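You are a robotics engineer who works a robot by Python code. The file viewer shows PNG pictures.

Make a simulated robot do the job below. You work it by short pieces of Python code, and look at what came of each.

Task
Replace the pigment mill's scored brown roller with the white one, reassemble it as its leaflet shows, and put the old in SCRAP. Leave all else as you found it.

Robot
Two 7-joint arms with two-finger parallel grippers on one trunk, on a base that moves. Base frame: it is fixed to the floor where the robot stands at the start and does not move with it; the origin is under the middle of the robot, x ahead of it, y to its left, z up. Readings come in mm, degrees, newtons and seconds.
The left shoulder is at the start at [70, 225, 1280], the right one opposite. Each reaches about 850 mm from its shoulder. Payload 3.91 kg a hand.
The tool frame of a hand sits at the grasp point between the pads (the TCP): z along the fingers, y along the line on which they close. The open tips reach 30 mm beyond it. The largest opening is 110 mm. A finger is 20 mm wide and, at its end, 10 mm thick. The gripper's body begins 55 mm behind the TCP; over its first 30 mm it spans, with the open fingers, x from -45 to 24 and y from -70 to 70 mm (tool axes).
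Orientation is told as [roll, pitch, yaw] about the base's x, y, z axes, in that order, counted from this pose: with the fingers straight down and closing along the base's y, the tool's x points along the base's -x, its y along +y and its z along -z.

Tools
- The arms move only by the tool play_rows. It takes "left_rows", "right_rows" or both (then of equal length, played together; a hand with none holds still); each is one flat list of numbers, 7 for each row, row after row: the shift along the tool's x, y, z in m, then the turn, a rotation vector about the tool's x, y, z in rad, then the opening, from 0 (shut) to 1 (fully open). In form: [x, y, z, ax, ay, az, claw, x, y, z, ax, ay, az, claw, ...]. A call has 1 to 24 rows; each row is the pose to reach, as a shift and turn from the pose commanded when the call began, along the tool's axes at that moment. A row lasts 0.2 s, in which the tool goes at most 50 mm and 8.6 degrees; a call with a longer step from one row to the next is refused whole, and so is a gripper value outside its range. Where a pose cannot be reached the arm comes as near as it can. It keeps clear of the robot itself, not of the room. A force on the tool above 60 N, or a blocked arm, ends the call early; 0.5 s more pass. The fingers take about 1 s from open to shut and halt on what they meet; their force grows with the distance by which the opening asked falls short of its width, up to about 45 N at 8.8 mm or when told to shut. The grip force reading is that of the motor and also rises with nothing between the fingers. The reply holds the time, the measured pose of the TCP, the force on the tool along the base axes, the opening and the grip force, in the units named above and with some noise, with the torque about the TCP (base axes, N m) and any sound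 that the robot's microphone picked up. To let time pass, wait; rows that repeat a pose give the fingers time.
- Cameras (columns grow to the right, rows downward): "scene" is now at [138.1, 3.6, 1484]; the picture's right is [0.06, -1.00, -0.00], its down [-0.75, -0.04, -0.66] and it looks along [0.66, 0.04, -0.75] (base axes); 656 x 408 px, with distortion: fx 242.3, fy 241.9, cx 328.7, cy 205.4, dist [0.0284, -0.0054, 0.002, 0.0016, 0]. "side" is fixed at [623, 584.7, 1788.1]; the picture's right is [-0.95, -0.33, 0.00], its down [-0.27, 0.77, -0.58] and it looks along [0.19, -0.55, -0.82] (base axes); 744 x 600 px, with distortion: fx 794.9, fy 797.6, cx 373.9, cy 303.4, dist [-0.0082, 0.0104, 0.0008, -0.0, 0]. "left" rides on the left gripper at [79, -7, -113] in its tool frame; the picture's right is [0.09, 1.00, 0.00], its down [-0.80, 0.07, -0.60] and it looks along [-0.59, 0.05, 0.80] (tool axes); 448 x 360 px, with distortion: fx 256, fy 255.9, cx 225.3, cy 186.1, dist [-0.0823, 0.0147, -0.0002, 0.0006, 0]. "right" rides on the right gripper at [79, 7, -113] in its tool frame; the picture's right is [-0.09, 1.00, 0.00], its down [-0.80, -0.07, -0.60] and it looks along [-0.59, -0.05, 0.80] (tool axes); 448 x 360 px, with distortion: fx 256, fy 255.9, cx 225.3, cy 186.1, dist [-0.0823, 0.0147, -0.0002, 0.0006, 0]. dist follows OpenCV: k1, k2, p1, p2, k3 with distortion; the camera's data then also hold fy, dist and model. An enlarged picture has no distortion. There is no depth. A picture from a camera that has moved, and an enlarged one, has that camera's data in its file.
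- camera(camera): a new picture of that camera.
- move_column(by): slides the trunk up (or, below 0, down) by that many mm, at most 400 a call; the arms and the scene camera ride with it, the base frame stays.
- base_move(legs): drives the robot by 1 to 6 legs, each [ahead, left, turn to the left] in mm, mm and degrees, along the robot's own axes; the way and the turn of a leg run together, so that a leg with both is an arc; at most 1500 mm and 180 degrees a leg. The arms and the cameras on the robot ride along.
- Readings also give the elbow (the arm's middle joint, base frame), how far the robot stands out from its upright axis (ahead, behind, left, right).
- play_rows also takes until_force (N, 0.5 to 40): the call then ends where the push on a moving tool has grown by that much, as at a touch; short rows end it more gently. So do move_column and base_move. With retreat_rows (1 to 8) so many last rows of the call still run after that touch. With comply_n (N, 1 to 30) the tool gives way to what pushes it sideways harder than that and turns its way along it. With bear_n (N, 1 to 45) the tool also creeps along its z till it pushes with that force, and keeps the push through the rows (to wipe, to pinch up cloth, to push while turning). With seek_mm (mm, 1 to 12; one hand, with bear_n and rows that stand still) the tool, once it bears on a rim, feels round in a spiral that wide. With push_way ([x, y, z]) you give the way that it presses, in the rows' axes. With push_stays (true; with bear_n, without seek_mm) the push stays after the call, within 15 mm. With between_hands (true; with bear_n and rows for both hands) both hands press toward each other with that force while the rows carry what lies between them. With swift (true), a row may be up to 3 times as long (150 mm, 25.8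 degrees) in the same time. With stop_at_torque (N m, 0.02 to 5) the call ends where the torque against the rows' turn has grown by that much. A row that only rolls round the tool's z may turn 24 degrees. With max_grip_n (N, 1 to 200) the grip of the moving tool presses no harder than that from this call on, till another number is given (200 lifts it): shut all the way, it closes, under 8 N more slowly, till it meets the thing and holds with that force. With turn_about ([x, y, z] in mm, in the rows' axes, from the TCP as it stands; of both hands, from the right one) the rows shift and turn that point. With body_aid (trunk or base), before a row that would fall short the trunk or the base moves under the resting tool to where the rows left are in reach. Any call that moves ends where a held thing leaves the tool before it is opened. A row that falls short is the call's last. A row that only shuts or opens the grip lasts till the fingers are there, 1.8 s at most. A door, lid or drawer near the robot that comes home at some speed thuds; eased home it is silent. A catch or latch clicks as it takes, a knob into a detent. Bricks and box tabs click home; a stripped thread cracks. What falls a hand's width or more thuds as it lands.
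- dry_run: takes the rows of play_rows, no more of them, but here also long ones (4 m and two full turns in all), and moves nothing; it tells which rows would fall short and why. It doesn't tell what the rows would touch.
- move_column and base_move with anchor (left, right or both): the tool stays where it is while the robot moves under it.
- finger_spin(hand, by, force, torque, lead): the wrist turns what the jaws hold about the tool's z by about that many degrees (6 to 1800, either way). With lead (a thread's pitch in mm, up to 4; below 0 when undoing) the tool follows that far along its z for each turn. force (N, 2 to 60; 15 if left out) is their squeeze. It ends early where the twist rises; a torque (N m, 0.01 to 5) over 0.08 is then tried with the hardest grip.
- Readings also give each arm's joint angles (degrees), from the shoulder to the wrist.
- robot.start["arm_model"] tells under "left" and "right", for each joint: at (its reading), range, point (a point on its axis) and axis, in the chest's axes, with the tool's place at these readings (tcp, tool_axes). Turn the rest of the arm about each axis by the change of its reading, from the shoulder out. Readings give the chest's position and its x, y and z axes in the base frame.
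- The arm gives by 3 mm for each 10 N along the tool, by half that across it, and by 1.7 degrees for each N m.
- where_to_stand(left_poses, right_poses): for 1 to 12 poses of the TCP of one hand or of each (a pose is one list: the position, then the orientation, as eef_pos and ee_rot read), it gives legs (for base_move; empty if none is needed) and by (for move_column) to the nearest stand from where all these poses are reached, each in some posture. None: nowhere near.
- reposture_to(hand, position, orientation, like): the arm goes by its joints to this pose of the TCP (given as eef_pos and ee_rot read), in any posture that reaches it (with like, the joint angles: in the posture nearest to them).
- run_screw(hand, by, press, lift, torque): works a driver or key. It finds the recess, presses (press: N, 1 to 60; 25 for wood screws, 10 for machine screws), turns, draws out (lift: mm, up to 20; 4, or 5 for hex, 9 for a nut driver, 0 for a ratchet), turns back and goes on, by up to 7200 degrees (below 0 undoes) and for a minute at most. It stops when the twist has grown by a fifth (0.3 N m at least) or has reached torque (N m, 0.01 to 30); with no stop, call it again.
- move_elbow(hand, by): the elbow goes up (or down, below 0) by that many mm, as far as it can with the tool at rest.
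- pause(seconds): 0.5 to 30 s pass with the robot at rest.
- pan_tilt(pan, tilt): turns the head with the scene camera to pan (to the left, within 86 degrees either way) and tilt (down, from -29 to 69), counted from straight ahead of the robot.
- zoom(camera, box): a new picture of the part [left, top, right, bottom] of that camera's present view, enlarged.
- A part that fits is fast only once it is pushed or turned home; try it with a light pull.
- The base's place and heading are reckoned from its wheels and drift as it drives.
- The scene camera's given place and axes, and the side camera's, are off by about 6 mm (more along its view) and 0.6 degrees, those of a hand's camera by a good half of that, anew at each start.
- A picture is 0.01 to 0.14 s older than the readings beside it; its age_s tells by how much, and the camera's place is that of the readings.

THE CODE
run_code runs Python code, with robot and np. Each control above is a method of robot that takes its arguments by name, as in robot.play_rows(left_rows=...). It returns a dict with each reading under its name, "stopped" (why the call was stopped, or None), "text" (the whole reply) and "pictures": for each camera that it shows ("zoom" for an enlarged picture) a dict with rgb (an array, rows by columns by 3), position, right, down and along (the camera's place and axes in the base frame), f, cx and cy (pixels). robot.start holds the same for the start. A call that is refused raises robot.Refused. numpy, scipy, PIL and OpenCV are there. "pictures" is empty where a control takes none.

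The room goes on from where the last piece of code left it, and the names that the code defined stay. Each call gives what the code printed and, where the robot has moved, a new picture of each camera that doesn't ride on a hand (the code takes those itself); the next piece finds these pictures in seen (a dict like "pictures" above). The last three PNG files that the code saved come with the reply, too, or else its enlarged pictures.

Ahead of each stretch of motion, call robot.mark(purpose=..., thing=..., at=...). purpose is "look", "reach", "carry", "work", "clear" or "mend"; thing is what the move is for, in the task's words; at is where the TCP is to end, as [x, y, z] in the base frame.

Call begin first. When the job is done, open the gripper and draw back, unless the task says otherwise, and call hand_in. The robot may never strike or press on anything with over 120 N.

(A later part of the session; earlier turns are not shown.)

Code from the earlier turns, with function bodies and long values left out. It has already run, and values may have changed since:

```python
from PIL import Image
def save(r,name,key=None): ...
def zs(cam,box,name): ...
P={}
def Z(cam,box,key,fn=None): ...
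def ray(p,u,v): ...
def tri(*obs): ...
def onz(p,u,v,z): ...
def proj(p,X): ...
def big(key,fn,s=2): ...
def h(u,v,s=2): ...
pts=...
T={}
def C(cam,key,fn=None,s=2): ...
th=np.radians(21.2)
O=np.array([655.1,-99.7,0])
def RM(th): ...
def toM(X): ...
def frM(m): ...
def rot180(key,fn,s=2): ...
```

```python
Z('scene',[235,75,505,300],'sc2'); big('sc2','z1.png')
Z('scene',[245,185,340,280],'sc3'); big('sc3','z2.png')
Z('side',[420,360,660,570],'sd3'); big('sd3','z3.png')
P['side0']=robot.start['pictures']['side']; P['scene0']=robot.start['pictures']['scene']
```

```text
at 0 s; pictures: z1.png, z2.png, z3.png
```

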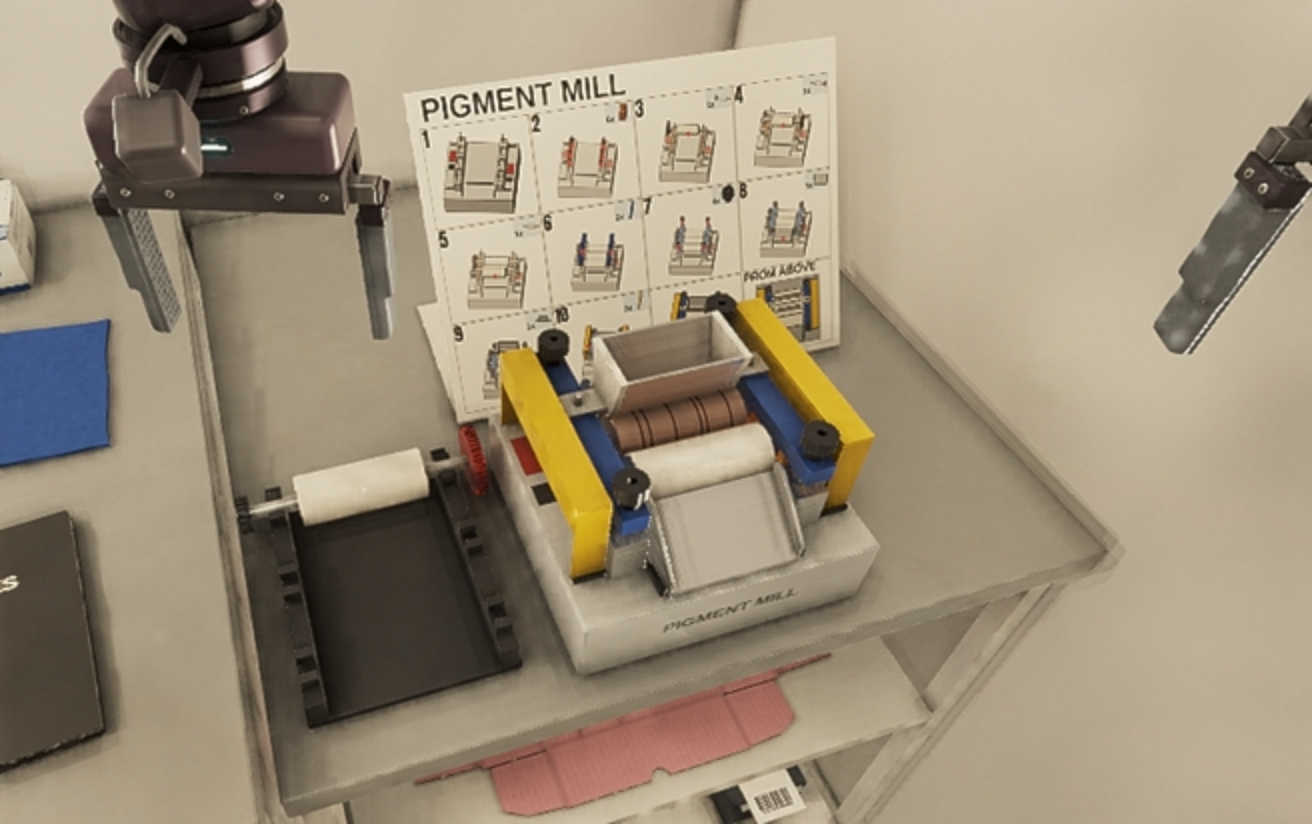

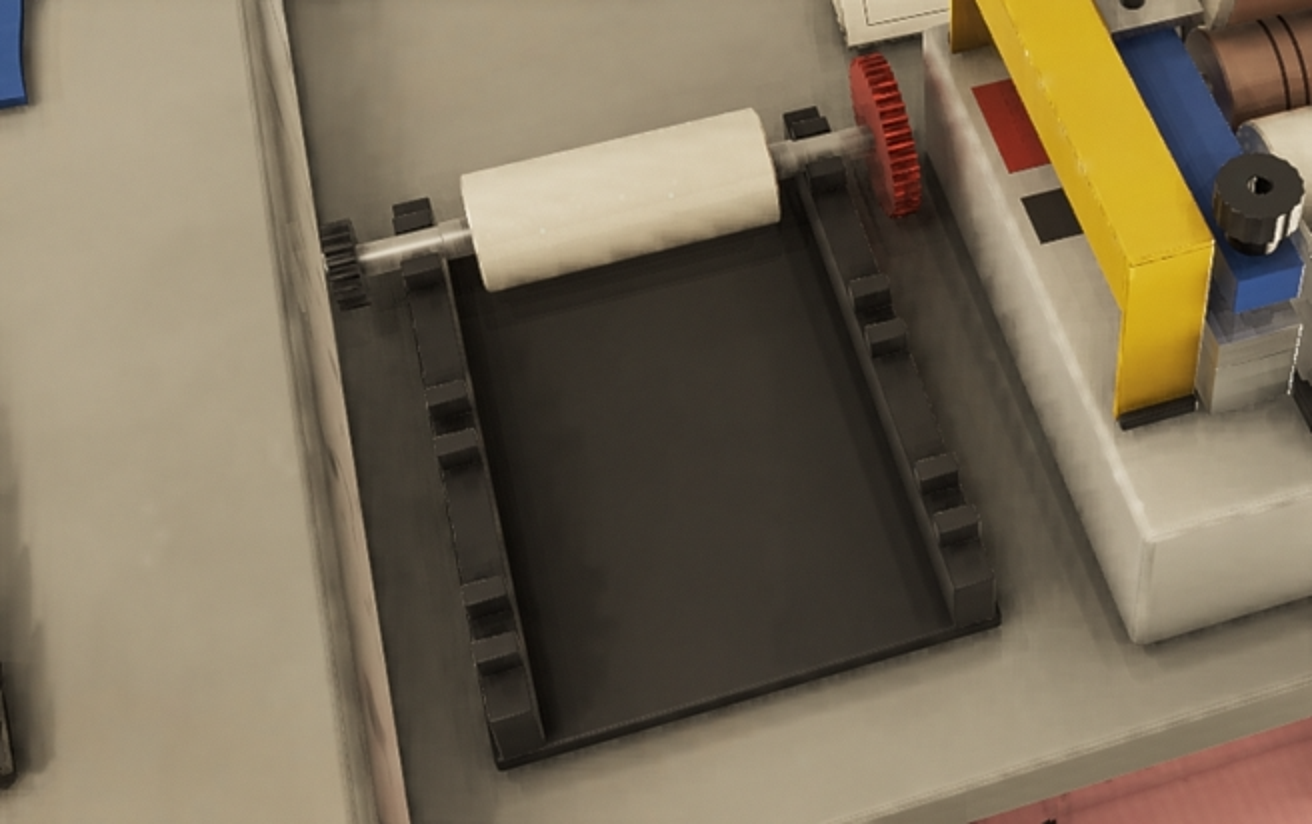

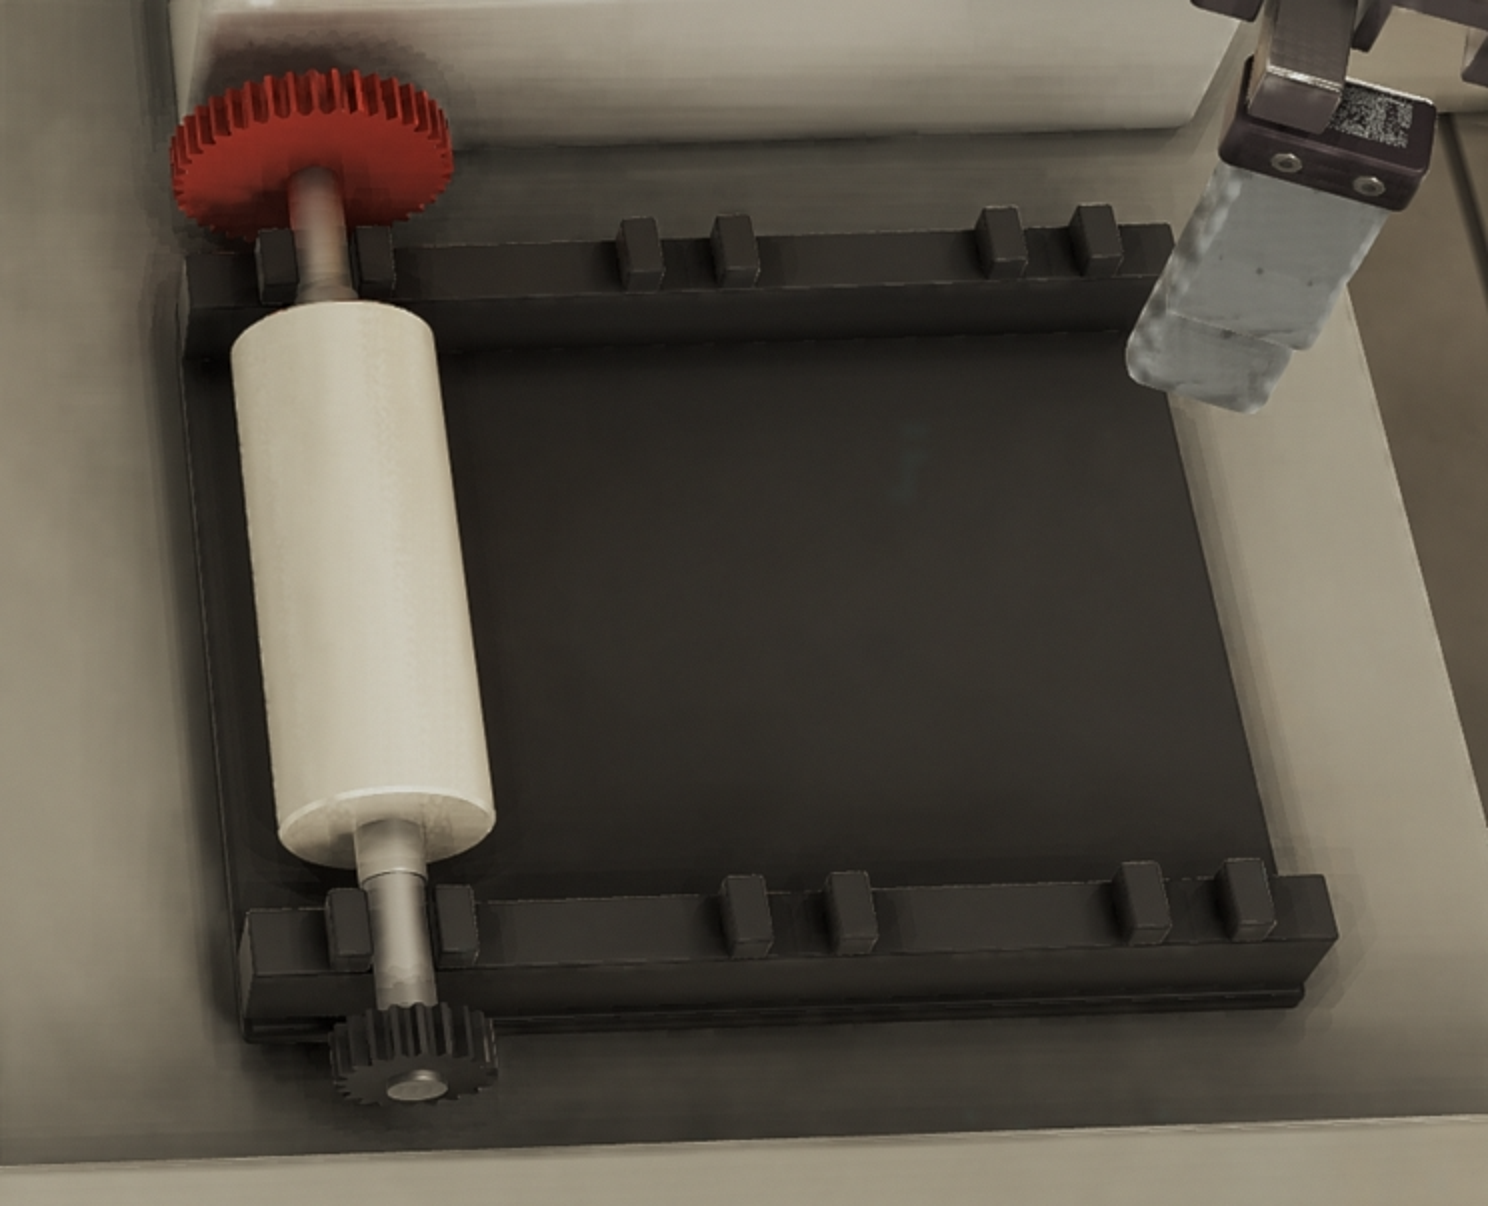

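```python
def tm(name,*obs):
    X,e=tri(*obs); T[name]=X; print(name,X,'M',toM(X),e); return X
tm('leafTL',('sc2',*h(404,93)),('side0',262,280))
tm('leafTR',('sc2',*h(835,37)),('side0',289,34))
tm('leafBL',('sc2',*h(459,423)),('side0',399,397))
tm('leafBR',('sc2',*h(841,346)),('side0',396,168))
tm('cartFR',('sc2',*h(1117,550)),('side0',575,126))
tm('rackFLbot',('sc3',*h(497,768)),('sd3',*h(1302,1003)))
tm('rackFLtop',('sc3',*h(488,722)),('sd3',*h(1337,937)))
tm('rackFRtop_out',('sc3',*h(993,578)),('sd3',*h(1171,225)))
for n,(u,v) in {'cartBR':(125,140),'cartBL':(35,575),'trayA':(108,283),'trayB':(185,282),'leafbaseBL':(255,398)}.items():
    X=onz('side0',u,v,850);print(n,X,toM(X))
for n,(u,v) in {'trayTop1':(107,270),'trayTop2':(188,268),'trayTop3':(199,144),'trayTop4':(131,145)}.items():
    X=onz('side0',u,v,885);print(n,X,toM(X))
X=onz('sc2',*h(283,805),850);print('cartFL',X,toM(X))
# roller silhouette on the rack
for z in (885,890,895):
    print(z,[toM(onz('sd3',*h(u,v),z)) for u,v in [(231,355),(436,340),(279,835),(495,820),(417,1085),(171,168),(453,158),(331,1062),(498,1058)]])
    print(z,[toM(onz('sc3',*h(u,v),z)) for u,v in [(463,176),(490,290),(753,109),(779,220)]])
```

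```text
leafTL [ 902.   141.2 1115.8] M [ 317.3  135.3 1115.8] [2.2, 2.2]
leafTR [1036.4 -257.6 1116.4] M [ 298.4 -285.1 1116.4] [2.6, 2.6]
leafBL [758.6  89.6 852.8] M [164.9 139.1 852.8] [0.6, 0.6]
leafBR [ 893.2 -309.7  856.2] M [ 146.1 -281.9  856.2] [1.0, 1.0]
cartFR [ 634.1 -502.3  855.4] M [-165.2 -367.8  855.4] [1.4, 1.4]
rackFLbot [431.3 173.  850.5] M [-110.   335.2  850.5] [0.2, 0.2]
rackFLtop [432.5 170.6 880.9] M [-109.8  332.5  880.9] [0.2, 0.2]
rackFRtop_out [491.2  17.  881.2] M [-110.6  168.   881.2] [0.8, 0.8]
cartBR [1349.8 -227.6  850. ] [ 601.4 -370.5  850. ]
cartBL [1087.7  449.9  850. ] [602.1 356.  850. ]
trayA [1223.    48.2  850. ] [583.  -67.5 850. ]
trayB [1116.3    9.5  850. ] [469.5 -65.  850. ]
leafbaseBL [939.9 152.8 850. ] [356.8 132.4 850. ]
trayTop1 [1213.9   48.1  885. ] [574.4 -64.2 885. ]
trayTop2 [1105.3    6.9  885. ] [458.3 -63.4 885. ]
trayTop3 [1204.1 -228.2  885. ] [ 465.4 -318.3  885. ]
trayTop4 [1307.6 -190.2  885. ] [ 575.6 -320.3  885. ]
cartFL [372.2 179.6 850. ] [-162.7  362.7  850. ]
885 [array([103.1, 195. , 885. ]), array([ 57.8, 193. , 885. ]), array([103.6, 304.3, 885. ]), array([ 58.9, 302.7, 885. ]), array([ 81.3, 356.7, 885. ]), array([112.2, 148. , 885. ]), array([ 48.6, 147.8, 885. ]), array([ 97.9, 351.5, 885. ]), array([ 64.6, 352. , 885. ])]
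885 [array([114.4, 304.3, 885. ]), array([ 56.6, 303.6, 885. ]), array([114.2, 191.3, 885. ]), array([ 56.3, 195.9, 885. ])]
890 [array([103.8, 197.5, 890. ]), array([ 58.7, 195.6, 890. ]), array([104.2, 306.2, 890. ]), array([ 59.8, 304.7, 890. ]), array([ 82.1, 358.4, 890. ]), array([112.8, 150.7, 890. ]), array([ 49.5, 150.6, 890. ]), array([ 98.6, 353.1, 890. ]), array([ 65.4, 353.6, 890. ])]
890 [array([109.8, 304.1, 890. ]), array([ 52.4, 303.5, 890. ]), array([109.5, 192.1, 890. ]), array([ 52.1, 196.6, 890. ])]
895 [array([104.4, 200. , 895. ]), array([ 59.6, 198.1, 895. ]), array([104.8, 308.1, 895. ]), array([ 60.6, 306.6, 895. ]), array([ 82.8, 360. , 895. ]), array([113.4, 153.5, 895. ]), array([ 50.4, 153.4, 895. ]), array([ 99.2, 354.8, 895. ]), array([ 66.3, 355.3, 895. ])]
895 [array([105.1, 303.9, 895. ]), array([ 48.2, 303.3, 895. ]), array([104.9, 192.8, 895. ]), array([ 47.9, 197.3, 895. ])]
at 0 s; pictures: none, as the robot has not moved
```

```python
from scipy.spatial.transform import Rotation as Rot, Slerp
R0=np.diag([-1.,1,-1])
def rpy2R(rpy): return Rot.from_euler('xyz',rpy,degrees=True).as_matrix()@R0
def R2rpy(R): return Rot.from_matrix(R@R0.T).as_euler('xyz',degrees=True)
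print('robot in M',toM([0,0,0]))
for n,(u,v) in {'legFL':(297,356),'legFR':(418,309),'skirt':(480,404),'skirt2':(420,312)}.items():
    X=onz('scene0',u,v,0);print(n,X,toM(X))
for z in (200,300,400):
    print(z,onz('scene0',316,384,z),onz('scene0',350,386,z),onz('scene0',284,405,z),onz('side0',680,540,z),onz('side0',712,510,z))
for pitch in (0,-30,-60):
    for hand in ('left','right'):
        r=robot.where_to_stand(**{hand+'_poses':[list(frM([505,-190,900]))+[0,pitch,21.2]]})
        print(pitch,hand,r['text'])
Z('scene',[240,260,500,408],'sc4'); big('sc4','z1.png')
Z('side',[600,330,744,600],'sd4'); big('sd4','z2.png',1)
```

```text
robot in M [-574.7  329.9    0. ]
legFL [380.  185.3   0. ] [-153.4  365.2    0. ]
legFR [ 656.1 -490.6    0. ] [-140.4 -364.8    0. ]
skirt [ 245.8 -693.8    0. ] [-596.4 -405.9    0. ]
skirt2 [ 639.9 -498.9    0. ] [-158.6 -366.6    0. ]
200 [252.1  65.9 200. ] [253.9 -77.9 200. ] [178.1 189.2 200. ] [ 213.5 -129.8  200. ] [ 158.  -215.2  200. ]
300 [243.3  61.  300. ] [244.8 -71.5 300. ] [175.  174.7 300. ] [239.3 -84.8 300. ] [ 187.3 -164.9  300. ]
400 [234.4  56.2 400. ] [235.8 -65.2 400. ] [171.9 160.3 400. ] [265.1 -39.8 400. ] [ 216.6 -114.5  400. ]
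0 left legs: None
by: None
0 right legs: None
by: None
-30 left legs: None
by: None
-30 right legs: None
by: None
-60 left legs: [[225.0, -225.0, 0.0], [0.0, 0.0, -60.0]]
by: -300.0
-60 right legs: [[225.0, -225.0, 0.0], [0.0, 0.0, 60.0]]
by: -300.0
at 0 s; pictures: scene, side, z1.png, z2.png
```

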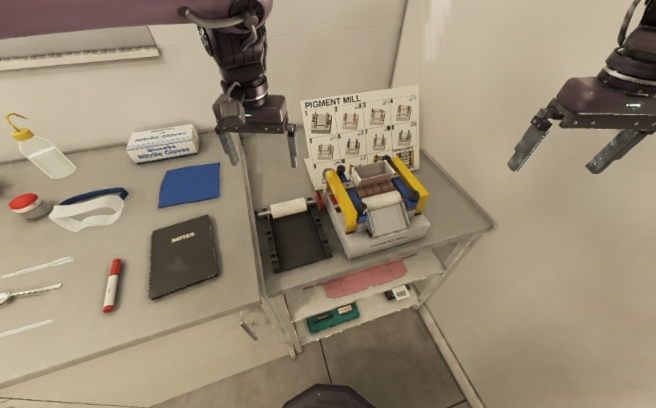

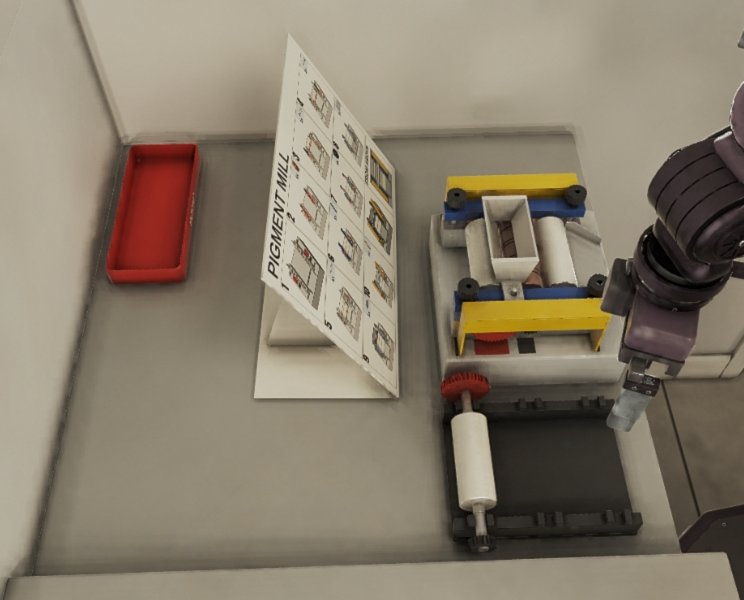

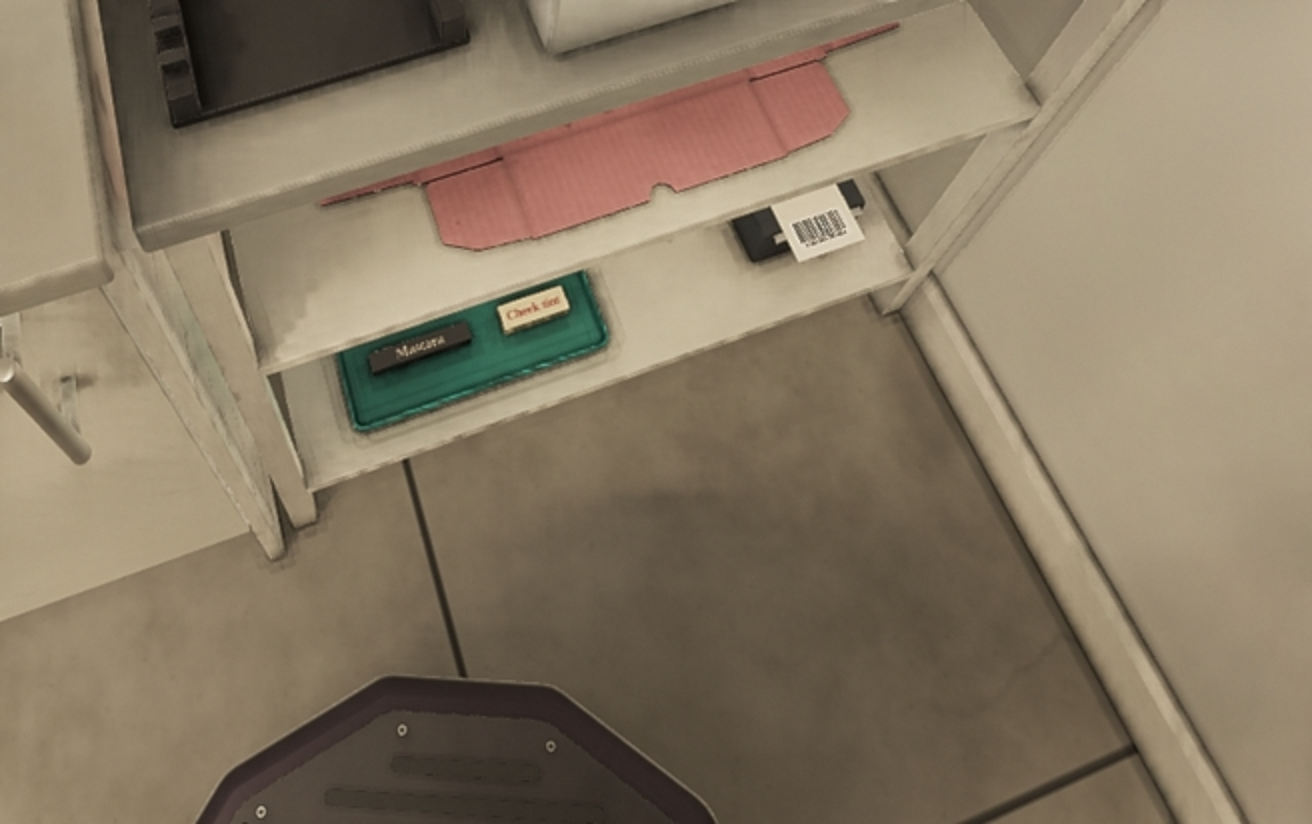

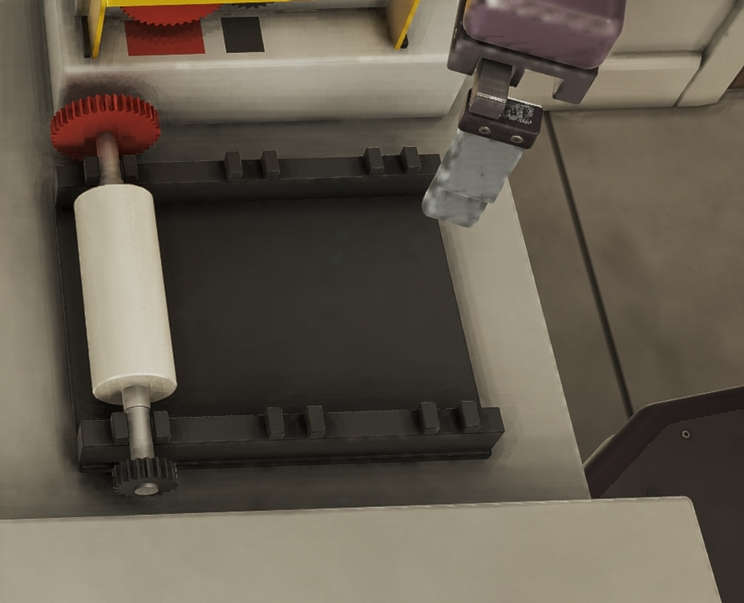

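```python
X=tm('tabFR',('sc4',*h(108,262)),('sd4',688,497))
zt=X[2]
for n,(u,v) in {'nb1':(208,215),'nb2':(219,275),'nb3':(150,298),'nb4':(153,231),'cloth1':(219,163),'cloth2':(220,197),'tabBR':(214,132)}.items():
    print(n,toM(onz('scene0',u,v,zt)))
AM=robot.start['arm_model']
def fk(hand,q,chest_p=None,chest_R=None):
    m=AM[hand]; Tm=np.eye(4); pts=[]; axs=[]
    for i in range(7):
        p=np.array(m['point'][i]);a=np.array(m['axis'][i]);a=a/np.linalg.norm(a)
        pts.append(Tm[:3,:3]@p+Tm[:3,3]); axs.append(Tm[:3,:3]@a)
        Rj=Rot.from_rotvec(a*np.radians(q[i]-m['at'][i])).as_matrix()
        Tj=np.eye(4);Tj[:3,:3]=Rj;Tj[:3,3]=p-Rj@p; Tm=Tm@Tj
    tcp=Tm[:3,:3]@np.array(m['tcp'])+Tm[:3,3]; Rt=Tm[:3,:3]@np.array(m['tool_axes']).T
    pts=np.array(pts);axs=np.array(axs)
    if chest_p is not None:
        pts=pts@chest_R.T+chest_p; axs=axs@chest_R.T; tcp=chest_R@tcp+chest_p; Rt=chest_R@Rt
    return tcp,Rt,pts,axs
s=robot.start
cp=np.array(s['chest position']);cR=np.array(s['chest axes']).T
for hd in ('left','right'):
    t_,R_,pts_,_=fk(hd,s[hd+'_joint angles'],cp,cR); print(hd,t_,R2rpy(R_),pts_[3],s[hd+'_eef_pos'],s[hd+'_elbow'])
from scipy.optimize import least_squares
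def ik(hand,p,R,q0,cp,cR,w=0.02,extra=None):
    rg=np.array(AM[hand]['range']); q0=np.clip(np.array(q0,float),rg[:,0]+1.01,rg[:,1]-1.01)
    def f(q):
        t,Rt,pts,_=fk(hand,q,cp,cR)
        e=np.r_[t-p,Rot.from_matrix(Rt@R.T).as_rotvec()*300,w*(q-q0)]
        return e if extra is None else np.r_[e,extra(q,t,Rt,pts)]
    r=least_squares(f,q0,bounds=(rg[:,0]+1,rg[:,1]-1))
    return r.x,np.linalg.norm(r.fun[:3]),np.degrees(np.linalg.norm(r.fun[3:6])/300)
for cz in (1280,1200):
  cpn=frM([-465,150,cz]);cRn=RM(th)
  print('chest z',cz)
  for hd,m,yaw in [('left',[0,105,1022],0),('left',[80,75,1030],0),('left',[-80,75,1030],0),('left',[200,255,953],90),('left',[200,255,953],-90),('left',[140,255,882],-90),('left',[215,300,953],0),('left',[0,250,885],0),
                 ('right',[0,-105,1022],0),('right',[80,-75,1030],0),('right',[-80,-75,1030],0),('right',[22,0,1040],0),('right',[30,-290,953],0),('right',[30,-210,882],0),('right',[-110,-210,882],0),('right',[82,149,930],0)]:
    q,e,er=ik(hd,frM(m),rpy2R([0,0,21.2+yaw]),s[hd+'_joint angles'],cpn,cRn)
    print(hd,m,yaw,q.round(),round(e,1),round(er,1),'elbow',toM(fk(hd,q,cpn,cRn)[2][3]).round())
```

```text
tabFR [342.8 179.2 892.1] M [-190.3  373.   892.1] [0.7, 0.7]
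nb1 [127.4 494.9 892.1]
nb2 [-91.1 466.9 892.1]
nb3 [-99.8 624.7 892.1]
nb4 [113.9 647.  892.1]
cloth1 [383.3 455.8 892.1]
cloth2 [196.3 457.4 892.1]
tabBR [613.  470.6 892.1]
left [ 520.9  155.2 1196.1] [-0.1 -0.2 -0. ] [ 287.   335.2 1457.7] [525.3, 155.9, 1193.8] [284.1, 333.1, 1457.8]
right [ 465.2 -336.9 1248.9] [-0.  -0.1 -0.1] [ 164.8 -385.8 1516.8] [470.3, -336.4, 1245.6] [164.2, -384.0, 1515.7]
chest z 1280
left [0, 105, 1022] 0 [ 105.    1. -109.   82.  -73.   18.  171.] 0.0 0.0 elbow [-109.  364. 1355.]
left [80, 75, 1030] 0 [ 106.  -15. -122.   53.  -70.   34.  159.] 0.0 0.0 elbow [-123.  283. 1352.]
left [-80, 75, 1030] 0 [ 97.   0. -97.  86. -83.  11. 171.] 25.2 5.5 elbow [-102.  358. 1318.]
left [200, 255, 953] 90 [ 77.  -5. -18.   3. -59. -71. 157.] 0.0 0.0 elbow [-105.  344. 1234.]
left [200, 255, 953] -90 [  89.  -10. -146.   21.  -61.   50.   46.] 3.6 0.6 elbow [-107.  311. 1262.]
left [140, 255, 882] -90 [  96.   -1. -146.   54.  -43.   35.   67.] 0.0 0.0 elbow [-100.  362. 1295.]
left [215, 300, 953] 0 [  89.   -6. -146.   20.  -60.   50.  131.] 7.7 1.3 elbow [-103.  332. 1260.]
left [0, 250, 885] 0 [  97.   20. -125.   92.  -57.    5.  162.] 0.0 0.0 elbow [-114.  464. 1303.]
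right [0, -105, 1022] 0 [-47. 143.  31. 108. -52.  23. 151.] 0.0 0.0 elbow [-209. -246. 1436.]
right [80, -75, 1030] 0 [-65. 146.  53.  87. -68.  22. 140.] 4.6 0.7 elbow [-162. -229. 1380.]
right [-80, -75, 1030] 0 [-40. 139.  31. 127. -53.  17. 162.] 0.0 0.0 elbow [-238. -263. 1450.]
right [22, 0, 1040] 0 [-65. 146.  61. 101. -71.  17. 155.] 7.8 1.3 elbow [-162. -227. 1382.]
right [30, -290, 953] 0 [-56. 133.  18.  85. -45.  26. 124.] 0.0 0.0 elbow [-216. -289. 1382.]
right [30, -210, 882] 0 [-65. 146.  14.  89. -28.  21. 143.] 3.4 0.3 elbow [-165. -238. 1370.]
right [-110, -210, 882] 0 [-53. 122.  11. 115. -41.  -0. 134.] 0.0 0.0 elbow [-257. -325. 1363.]
right [82, 149, 930] 0 [-65. 146.  51. 108. -44.  10. 163.] 136.0 16.2 elbow [-162. -229. 1379.]
chest z 1200
left [0, 105, 1022] 0 [ 116.    1. -108.   83.  -76.   29.  171.] 0.0 0.0 elbow [-129.  364. 1330.]
left [80, 75, 1030] 0 [ 116.  -16. -122.   51.  -75.   44.  156.] 0.0 0.0 elbow [-140.  278. 1315.]
left [-80, 75, 1030] 0 [113.  -1. -99.  85. -83.  28. 171.] 27.2 6.0 elbow [-125.  348. 1318.]
left [200, 255, 953] 90 [ 84.  -5.  -9.   3. -71. -81. 166.] 0.0 0.0 elbow [-101.  349. 1189.]
left [200, 255, 953] -90 [  99.  -10. -146.   25.  -67.   55.   42.] 2.0 0.4 elbow [-108.  313. 1230.]
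left [140, 255, 882] -90 [ 108.    1. -146.   63.  -44.   39.   69.] 0.0 0.0 elbow [-110.  372. 1277.]
left [215, 300, 953] 0 [  98.   -6. -146.   24.  -68.   54.  127.] 6.3 1.2 elbow [-104.  335. 1227.]
left [0, 250, 885] 0 [ 106.   23. -122.   99.  -63.   11.  164.] 0.0 0.0 elbow [-127.  478. 1271.]
right [0, -105, 1022] 0 [-36. 143.  32. 109. -59.  32. 149.] 0.0 0.0 elbow [-241. -245. 1390.]
right [80, -75, 1030] 0 [-63. 146.  63.  82. -83.  24. 134.] 0.0 0.0 elbow [-167. -227. 1312.]
right [-80, -75, 1030] 0 [-27. 138.  34. 127. -60.  30. 161.] 0.0 0.0 elbow [-281. -266. 1399.]
right [22, 0, 1040] 0 [-62. 146.  70.  98. -83.  23. 152.] 3.4 0.7 elbow [-170. -226. 1319.]
right [30, -290, 953] 0 [-44. 134.  15.  88. -54.  31. 122.] 0.0 0.0 elbow [-241. -287. 1341.]
right [30, -210, 882] 0 [-56. 138.  23.  94. -47.  22. 135.] 0.0 0.0 elbow [-203. -270. 1315.]
right [-110, -210, 882] 0 [-32. 120.   5. 122. -52.   6. 135.] 0.0 0.0 elbow [-304. -334. 1318.]
right [82, 149, 930] 0 [-65. 146.  61. 106. -55.  14. 163.] 108.3 15.2 elbow [-162. -227. 1302.]
at 0 s; pictures: none, as the robot has not moved
```

```python
for u,v in [(905,322),(1175,820),(935,280),(1240,820)]:
    print('skirt',toM(onz('sc4',*h(u,v),0)),toM(onz('sc4',*h(u,v),100)))
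for u,v in [(0,1165),(1488,1113)]: print('table edge',toM(onz('sd3',*h(u,v),892)))
rg=np.array(AM['left']['range'])
def ikc(hand,p,R,q0,cp,cR):
    def ex(q,t,Rt,pts):
        m=np.minimum(q-rg[:,0],rg[:,1]-q)
        return 0.15*np.maximum(0,30-m)
    return ik(hand,p,R,q0,cp,cR,w=0.01,extra=ex)
def MR(yaw=0,pitch=0,roll=0):  # orientation given in the mill frame; pitch<0: fingers point away from robot
    return RM(th)@Rot.from_euler('x',roll,degrees=True).as_matrix()@Rot.from_euler('y',pitch,degrees=True).as_matrix()@Rot.from_euler('z',yaw,degrees=True).as_matrix()@R0
qn=[115,20,-115,85,-70,25,140]
for cz in (1280,):
  cpn=frM([-455,200,cz]);cRn=RM(th)
  for hd,m,yaw,pt in [('left',[0,105,1022],0,0),('left',[0,105,1022],-180,0),('left',[80,75,1030],-90,0),('left',[-80,75,1030],-90,0),('left',[0,75,1005],0,0),('left',[0,425,995],0,0),('left',[0,425,995],-180,0),('left',[220,290,882],0,0),('left',[0,250,885],-90,0),
                 ('right',[0,-105,1022],0,0),('right',[80,-75,1030],0,0),('right',[-80,-75,1030],0,0),('right',[80,75,1030],90,0),('right',[-80,75,1030],90,0),('right',[0,75,1005],0,0),('right',[0,105,1022],0,0),('right',[22,0,1040],90,0),('right',[30,-300,953],0,0),('right',[30,-190,882],0,0),('right',[-112,-245,900],90,0),('right',[95,149,923],0,20),('right',[-93,149,923],0,-20),('right',[0,-103,1005],0,0)]:
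    q0=np.array(qn,float); q0[6]+= yaw if hd=='left' else -yaw
    q,e,er=ikc(hd,frM(m),MR(yaw,pt),q0,cpn,cRn)
    pp=fk(hd,q,cpn,cRn)[2]
    print(hd,m,yaw,pt,q.round(),round(e,1),'elbow',toM(pp[3]).round(),'j5',toM(pp[4]).round())
```

```text
skirt [-158.6 -356.3    0. ] [-177.9 -313.2  100. ]
skirt [-620.  -355.8    0. ] [-608.2 -312.7  100. ]
skirt [-127.9 -415.4    0. ] [-149.2 -368.3  100. ]
skirt [-638.4 -412.5    0. ] [-625.3 -365.6  100. ]
table edge [165.5 371.6 892. ]
table edge [-127.1  372.5  892. ]
left [0, 105, 1022] 0 0 [ 102.   -7. -105.   74.  -77.   16.  171.] 0.2 elbow [-100.  371. 1338.] j5 [ -21.  102. 1284.]
left [0, 105, 1022] -180 0 [ 114.  -10. -120.   79.  -60.   29.    1.] 0.1 elbow [-119.  355. 1390.] j5 [ -37.  106. 1277.]
left [80, 75, 1030] -90 0 [ 104.  -22. -121.   45.  -72.   35.   69.] 5.3 elbow [-125.  298. 1339.] j5 [  35.   67. 1282.]
left [-80, 75, 1030] -90 0 [ 118.  -13. -114.   91.  -59.   27.  105.] 0.1 elbow [-132.  341. 1409.] j5 [-113.   84. 1287.]
left [0, 75, 1005] 0 0 [ 101.  -14. -108.   67.  -75.   18.  171.] 0.1 elbow [-107.  337. 1329.] j5 [ -22.   72. 1266.]
left [0, 425, 995] 0 0 [ 113.   45. -125.  107.  -68.   11.  149.] 0.0 elbow [-180.  626. 1359.] j5 [ -12.  418. 1259.]
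left [0, 425, 995] -180 0 [ 114.   44. -126.  107.  -67.   11.  -30.] 0.0 elbow [-180.  624. 1363.] j5 [ -12.  418. 1259.]
left [220, 290, 882] 0 0 [  81.  -11. -146.   17.  -53.   45.  140.] 18.3 elbow [-104.  356. 1221.] j5 [ 151.  265. 1128.]
left [0, 250, 885] -90 0 [  94.   13. -122.   90.  -59.    4.   76.] 0.0 elbow [ -95.  479. 1293.] j5 [  -6.  248. 1150.]
right [0, -105, 1022] 0 0 [ 120.   56. -128.  106.  -74.   12.  136.] 0.1 elbow [-228. -265. 1360.] j5 [ -11.  -94. 1285.]
right [80, -75, 1030] 0 0 [ 116.   40. -128.   87.  -70.   21.  134.] 0.0 elbow [-168. -204. 1374.] j5 [  61.  -56. 1290.]
right [-80, -75, 1030] 0 0 [ 124.   64. -127.  125.  -77.    9.  147.] 0.1 elbow [-264. -287. 1353.] j5 [ -89.  -69. 1294.]
right [80, 75, 1030] 90 0 [ 115.   20. -127.   86.  -64.   25.   64.] 0.0 elbow [-125. -111. 1392.] j5 [  51.   89. 1288.]
right [-80, 75, 1030] 90 0 [ 123.   33. -124.  124.  -63.   15.   87.] 0.1 elbow [-166. -173. 1415.] j5 [ -99.   76. 1293.]
right [0, 75, 1005] 0 0 [ 112.   30. -121.  105.  -67.   14.  163.] 0.1 elbow [-137. -157. 1373.] j5 [ -17.   80. 1268.]
right [0, 105, 1022] 0 0 [ 114.   25. -119.  104.  -67.   17.  167.] 0.1 elbow [-131. -133. 1387.] j5 [ -21.  110. 1284.]
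right [22, 0, 1040] 90 0 [ 121.   38. -128.  104.  -67.   19.   62.] 0.0 elbow [-172. -194. 1398.] j5 [  -0.   12. 1301.]
right [30, -300, 953] 0 0 [ 103.   64. -124.   72.  -71.   12.   99.] 0.1 elbow [-245. -286. 1303.] j5 [  28. -285. 1216.]
right [30, -190, 882] 0 0 [  92.   57. -121.   82.  -62.    5.  116.] 0.0 elbow [-213. -267. 1279.] j5 [  27. -184. 1147.]
right [-112, -245, 900] 90 0 [  94.   89. -117.  107.  -68.   -6.   17.] 0.1 elbow [-364. -324. 1274.] j5 [-109. -253. 1165.]
right [95, 149, 923] 0 20 [  91.  -13. -146.   35.  -68.   61.  140.] 1.6 elbow [-100.   55. 1270.] j5 [ 123.  190. 1153.]
right [-93, 149, 923] 0 -20 [ 65.  32. -89. 119. -83. -44. 171.] 17.2 elbow [-149. -164. 1169.] j5 [-116.  119. 1158.]
right [0, -103, 1005] 0 0 [ 116.   56. -127.  105.  -72.   10.  136.] 0.1 elbow [-224. -264. 1351.] j5 [ -10.  -94. 1269.]
at 0 s; pictures: none, as the robot has not moved
```

```python
poses=[('left',[0,105,1022],-180,0),('left',[0,75,1005],-180,0),('left',[0,75,1060],-180,0),('left',[-85,415,995],-180,0),('left',[120,420,925],-180,0),
 ('right',[0,-105,1022],0,0),('right',[80,75,1030],90,0),('right',[-80,-75,1030],90,0),('right',[30,-280,953],0,0),('right',[-112,-240,900],90,0),('right',[92,149,924],0,15),('right',[-80,149,925],0,0),('right',[0,250,890],90,0)]
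for (su,sv,hd_,cz) in [(-450,230,0,1280),(-450,230,0,1220),(-450,220,6,1280),(-450,220,6,1220)]:
  cpn=frM([su,sv,cz]);cRn=RM(th+np.radians(hd_)); print('stance',su,sv,hd_,cz)
  for hd,m,yaw,pt in poses:
    q0=np.array(qn,float); q0[6]+= yaw if hd=='left' else -yaw
    q,e,er=ikc(hd,frM(m),MR(yaw,pt),q0,cpn,cRn)
    pp=fk(hd,q,cpn,cRn)[2]
    print(' ',hd,m,q.round(),round(e,1),'margin',np.minimum(q-rg[:,0],rg[:,1]-q).min().round(),'elbow',toM(pp[3]).round())
```

```text
stance -450 230 0 1280
  left [0, 105, 1022] [ 113.  -16. -120.   74.  -61.   31.    2.] 0.1 margin 7.0 elbow [-121.  358. 1385.]
  left [0, 75, 1005] [ 109.  -22. -120.   65.  -62.   32.    0.] 0.2 margin 1.0 elbow [-126.  328. 1362.]
  left [0, 75, 1060] [ 119.  -21. -120.   68.  -60.   40.    3.] 0.2 margin 2.0 elbow [-142.  330. 1404.]
  left [-85, 415, 995] [ 117.   46. -126.  127.  -67.    6.  -14.] 0.1 margin 17.0 elbow [-184.  660. 1370.]
  left [120, 420, 925] [  97.   24. -124.   71.  -63.   16.  -41.] 0.0 margin 21.0 elbow [-105.  561. 1306.]
  right [0, -105, 1022] [ 120.   61. -128.  105.  -76.   11.  130.] 0.1 margin 8.0 elbow [-241. -249. 1350.]
  right [80, 75, 1030] [ 115.   25. -127.   89.  -65.   24.   61.] 0.0 margin 19.0 elbow [-129. -106. 1391.]
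  right [-80, -75, 1030] [ 124.   71. -126.  125.  -81.    7.   51.] 0.1 margin 3.0 elbow [-284. -272. 1336.]
  right [30, -280, 953] [ 103.   65. -123.   72.  -71.   12.   97.] 0.1 margin 13.0 elbow [-244. -259. 1302.]
  right [-112, -240, 900] [  83.   91. -106.  104.  -68.   -5.   12.] 0.1 margin 16.0 elbow [-370. -294. 1273.]
  right [92, 149, 924] [  95.    0. -132.   52.  -68.   41.  142.] 0.1 margin 15.0 elbow [ -85.   20. 1295.]
  right [-80, 149, 925] [  83.   30. -100.  112.  -79.  -11.  171.] 0.5 margin 1.0 elbow [-119. -129. 1244.]
  right [0, 250, 890] [  94.    2. -121.   83.  -60.    8.   82.] 0.0 margin 24.0 elbow [ -85.   13. 1293.]
stance -450 230 0 1220
  left [0, 105, 1022] [ 123.  -15. -119.   76.  -59.   40.    4.] 0.1 margin 8.0 elbow [-141.  360. 1368.]
  left [0, 75, 1005] [ 120.  -21. -120.   68.  -60.   41.    3.] 0.2 margin 2.0 elbow [-143.  330. 1347.]
  left [0, 75, 1060] [ 128.  -21. -121.   69.  -58.   49.    4.] 0.2 margin 2.0 elbow [-165.  331. 1382.]
  left [-85, 415, 995] [ 130.   46. -127.  130.  -68.   17.  -12.] 0.1 margin 14.0 elbow [-208.  659. 1354.]
  left [120, 420, 925] [ 106.   24. -126.   75.  -65.   22.  -39.] 0.0 margin 19.0 elbow [-113.  564. 1288.]
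  right [0, -105, 1022] [ 131.   59. -131.  105.  -80.   18.  130.] 0.1 margin 4.0 elbow [-251. -244. 1322.]
  right [80, 75, 1030] [ 124.   23. -129.   89.  -66.   32.   62.] 0.0 margin 18.0 elbow [-147.  -99. 1370.]
  right [-80, -75, 1030] [ 144.   67. -136.  126.  -83.   18.   52.] 0.3 margin 1.0 elbow [-296. -264. 1318.]
  right [30, -280, 953] [ 113.   66. -126.   73.  -79.   13.   96.] 0.1 margin 5.0 elbow [-253. -261. 1265.]
  right [-112, -240, 900] [ -9. 112. -20. 112. -55.  10.  23.] 0.0 margin 29.0 elbow [-350. -275. 1323.]
  right [92, 149, 924] [ 104.    1. -133.   59.  -69.   46.  145.] 0.1 margin 14.0 elbow [ -91.   13. 1281.]
  right [-80, 149, 925] [ 90.  33. -97. 115. -83.  -2. 171.] 8.8 margin 1.0 elbow [-122. -139. 1218.]
  right [0, 250, 890] [ 104.    3. -121.   89.  -60.   15.   86.] 0.0 margin 24.0 elbow [ -92.    9. 1286.]
stance -450 220 6 1280
  left [0, 105, 1022] [ 113.  -22. -119.   68.  -62.   33.   -3.] 0.2 margin 1.0 elbow [-143.  350. 1377.]
  left [0, 75, 1005] [ 93. -22. -97.  56. -83.   7. -18.] 9.2 margin 1.0 elbow [-127.  350. 1293.]
  left [0, 75, 1060] [103. -22. -99.  58. -83.  18. -15.] 9.0 margin 1.0 elbow [-133.  349. 1340.]
  left [-85, 415, 995] [ 116.   38. -125.  122.  -64.    8.  -17.] 0.1 margin 20.0 elbow [-204.  648. 1379.]
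  left [120, 420, 925] [  96.   14. -124.   62.  -63.   20.  -45.] 0.0 margin 21.0 elbow [-122.  538. 1300.]
  right [0, -105, 1022] [ 121.   72. -126.  109.  -81.    7.  131.] 0.1 margin 3.0 elbow [-235. -264. 1327.]
  right [80, 75, 1030] [ 117.   33. -127.   95.  -67.   21.   64.] 0.0 margin 17.0 elbow [-112. -123. 1388.]
  right [-80, -75, 1030] [ 142.   79. -143.  129.  -83.    6.   53.] 0.7 margin 1.0 elbow [-276. -280. 1327.]
  right [30, -280, 953] [ 105.   77. -122.   77.  -74.    7.   97.] 0.1 margin 10.0 elbow [-247. -274. 1293.]
  right [-112, -240, 900] [ 30. 102. -62. 110. -57.  -1.  17.] 0.0 margin 27.0 elbow [-344. -293. 1323.]
  right [92, 149, 924] [  96.   11. -128.   61.  -68.   35.  146.] 0.0 margin 16.0 elbow [ -62.   -5. 1302.]
  right [-80, 149, 925] [ 76.  38. -93. 115. -83. -14. 171.] 6.0 margin 1.0 elbow [-105. -140. 1219.]
  right [0, 250, 890] [  95.    8. -122.   88.  -59.    6.   86.] 0.0 margin 25.0 elbow [ -62.    9. 1298.]
stance -450 220 6 1220
  left [0, 105, 1022] [ 123.  -22. -119.   71.  -59.   43.    0.] 0.1 margin 1.0 elbow [-164.  350. 1362.]
  left [0, 75, 1005] [104. -22. -99.  58. -83.  19. -15.] 9.0 margin 1.0 elbow [-134.  349. 1284.]
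  left [0, 75, 1060] [ 115.  -22. -102.   60.  -81.   31.  -14.] 10.2 margin 1.0 elbow [-150.  347. 1332.]
  left [-85, 415, 995] [ 128.   38. -126.  125.  -65.   18.  -15.] 0.1 margin 19.0 elbow [-229.  644. 1364.]
  left [120, 420, 925] [ 104.   15. -126.   67.  -65.   25.  -42.] 0.0 margin 19.0 elbow [-130.  542. 1284.]
  right [0, -105, 1022] [ 142.   67. -140.  111.  -83.   16.  132.] 0.2 margin 1.0 elbow [-244. -257. 1312.]
  right [80, 75, 1030] [ 126.   32. -130.   95.  -69.   29.   64.] 0.0 margin 15.0 elbow [-130. -118. 1368.]
  right [-80, -75, 1030] [ 153.   70. -146.  129.  -83.   17.   57.] 19.7 margin 1.0 elbow [-266. -265. 1316.]
  right [30, -280, 953] [ 118.   77. -126.   79.  -83.    7.   96.] 0.2 margin 1.0 elbow [-255. -276. 1249.]
  right [-112, -240, 900] [ 17. 113. -47. 116. -55.   8.  22.] 0.0 margin 28.0 elbow [-349. -279. 1322.]
  right [92, 149, 924] [ 105.   12. -130.   67.  -70.   41.  148.] 0.0 margin 14.0 elbow [ -69.  -12. 1286.]
  right [-80, 149, 925] [ 88.  41. -95. 119. -83.  -3. 171.] 17.0 margin 1.0 elbow [-104. -150. 1210.]
  right [0, 250, 890] [ 105.    9. -122.   94.  -59.   13.   90.] 0.0 margin 25.0 elbow [ -70.    5. 1290.]
at 0 s; pictures: none, as the robot has not moved
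```

```python
S=dict(robot.start)
LOG=[]
def upd(r):
    for k,v in r.items():
        if k not in('pictures',): S[k]=v
    return r
def pose(hd): return np.array(S[hd+'_eef_pos'],float), rpy2R(S[hd+'_ee_rot'])
def relM(R):
    return Rot.from_matrix(RM(th).T@R@R0.T).as_euler('xyz',degrees=True)
def show(hd,r=None):
    p,R=pose(hd)
    print(hd,'t',S['t'],'M',toM(p),'rpyM',relM(R),'F(M)',RM(th).T@np.array(S[hd+'_force']),'Tq',np.round(RM(th).T@np.array(S[hd+'_torque']),2).tolist(),'w',S[hd+'_width'],'g',S[hd+'_grasp_force'],'\n   q',np.round(S[hd+'_joint angles']),'elb',toM(S[hd+'_elbow']).round(),'stop:',S.get('stopped'))
cpn=frM([-460,210,1280]);cRn=RM(th)
q,e,er=ikc('right',frM([0,-105,1200]),MR(0),[130,50,-130,100,-75,25,135],cpn,cRn); print(q,e)
for zz in (1200,1160,1130):
    q,e,er=ikc('right',frM([0,-105,zz]),MR(0),[130,50,-130,100,-75,25,135],cpn,cRn); print(zz,q,e,toM(fk('right',q,cpn,cRn)[2][3]))
    qs=np.array(S['right_joint angles'])
    print([toM(fk('right',qs+(q-qs)*a,cp,cR)[0]).round().tolist() for a in np.linspace(0,1,6)])
    print([toM(fk('right',qs+(q-qs)*a,cp,cR)[2][3]).round().tolist() for a in np.linspace(0,1,6)])
```

```text
[ 150.1   45.1 -140.5   99.8  -83.    37.3  128.7] 0.16930958937321433
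1200 [ 150.1   45.1 -140.5   99.8  -83.    37.3  128.7] 0.16930958937321433 [-272.3 -217.5 1465. ]
[[-263.0, -152.0, 1249.0], [-388.0, -263.0, 1244.0], [-386.0, -240.0, 1151.0], [-297.0, -143.0, 1114.0], [-246.0, -78.0, 1131.0], [-255.0, -133.0, 1198.0]]
[[-561.0, -89.0, 1517.0], [-706.0, -124.0, 1453.0], [-736.0, -163.0, 1336.0], [-658.0, -199.0, 1281.0], [-564.0, -200.0, 1339.0], [-549.0, -140.0, 1464.0]]
1160 [ 142.8   50.1 -135.3  102.1  -83.    30.2  130.8] 0.11179968112337171 [-261.5 -235.  1434.8]
[[-263.0, -152.0, 1249.0], [-388.0, -264.0, 1243.0], [-397.0, -249.0, 1148.0], [-314.0, -161.0, 1098.0], [-257.0, -93.0, 1105.0], [-255.0, -133.0, 1158.0]]
[[-561.0, -89.0, 1517.0], [-701.0, -122.0, 1458.0], [-739.0, -159.0, 1346.0], [-673.0, -195.0, 1281.0], [-579.0, -204.0, 1320.0], [-545.0, -160.0, 1434.0]]
1130 [ 139.    51.9 -134.8  103.7  -80.5   26.5  132.5] 0.09312390160221382 [-256.3 -241.3 1420.3]
[[-263.0, -152.0, 1249.0], [-387.0, -266.0, 1240.0], [-400.0, -253.0, 1141.0], [-320.0, -166.0, 1083.0], [-261.0, -96.0, 1084.0], [-255.0, -133.0, 1128.0]]
[[-561.0, -89.0, 1517.0], [-699.0, -121.0, 1460.0], [-739.0, -158.0, 1350.0], [-678.0, -193.0, 1282.0], [-585.0, -205.0, 1312.0], [-542.0, -168.0, 1420.0]]
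at 0 s; pictures: none, as the robot has not moved
```

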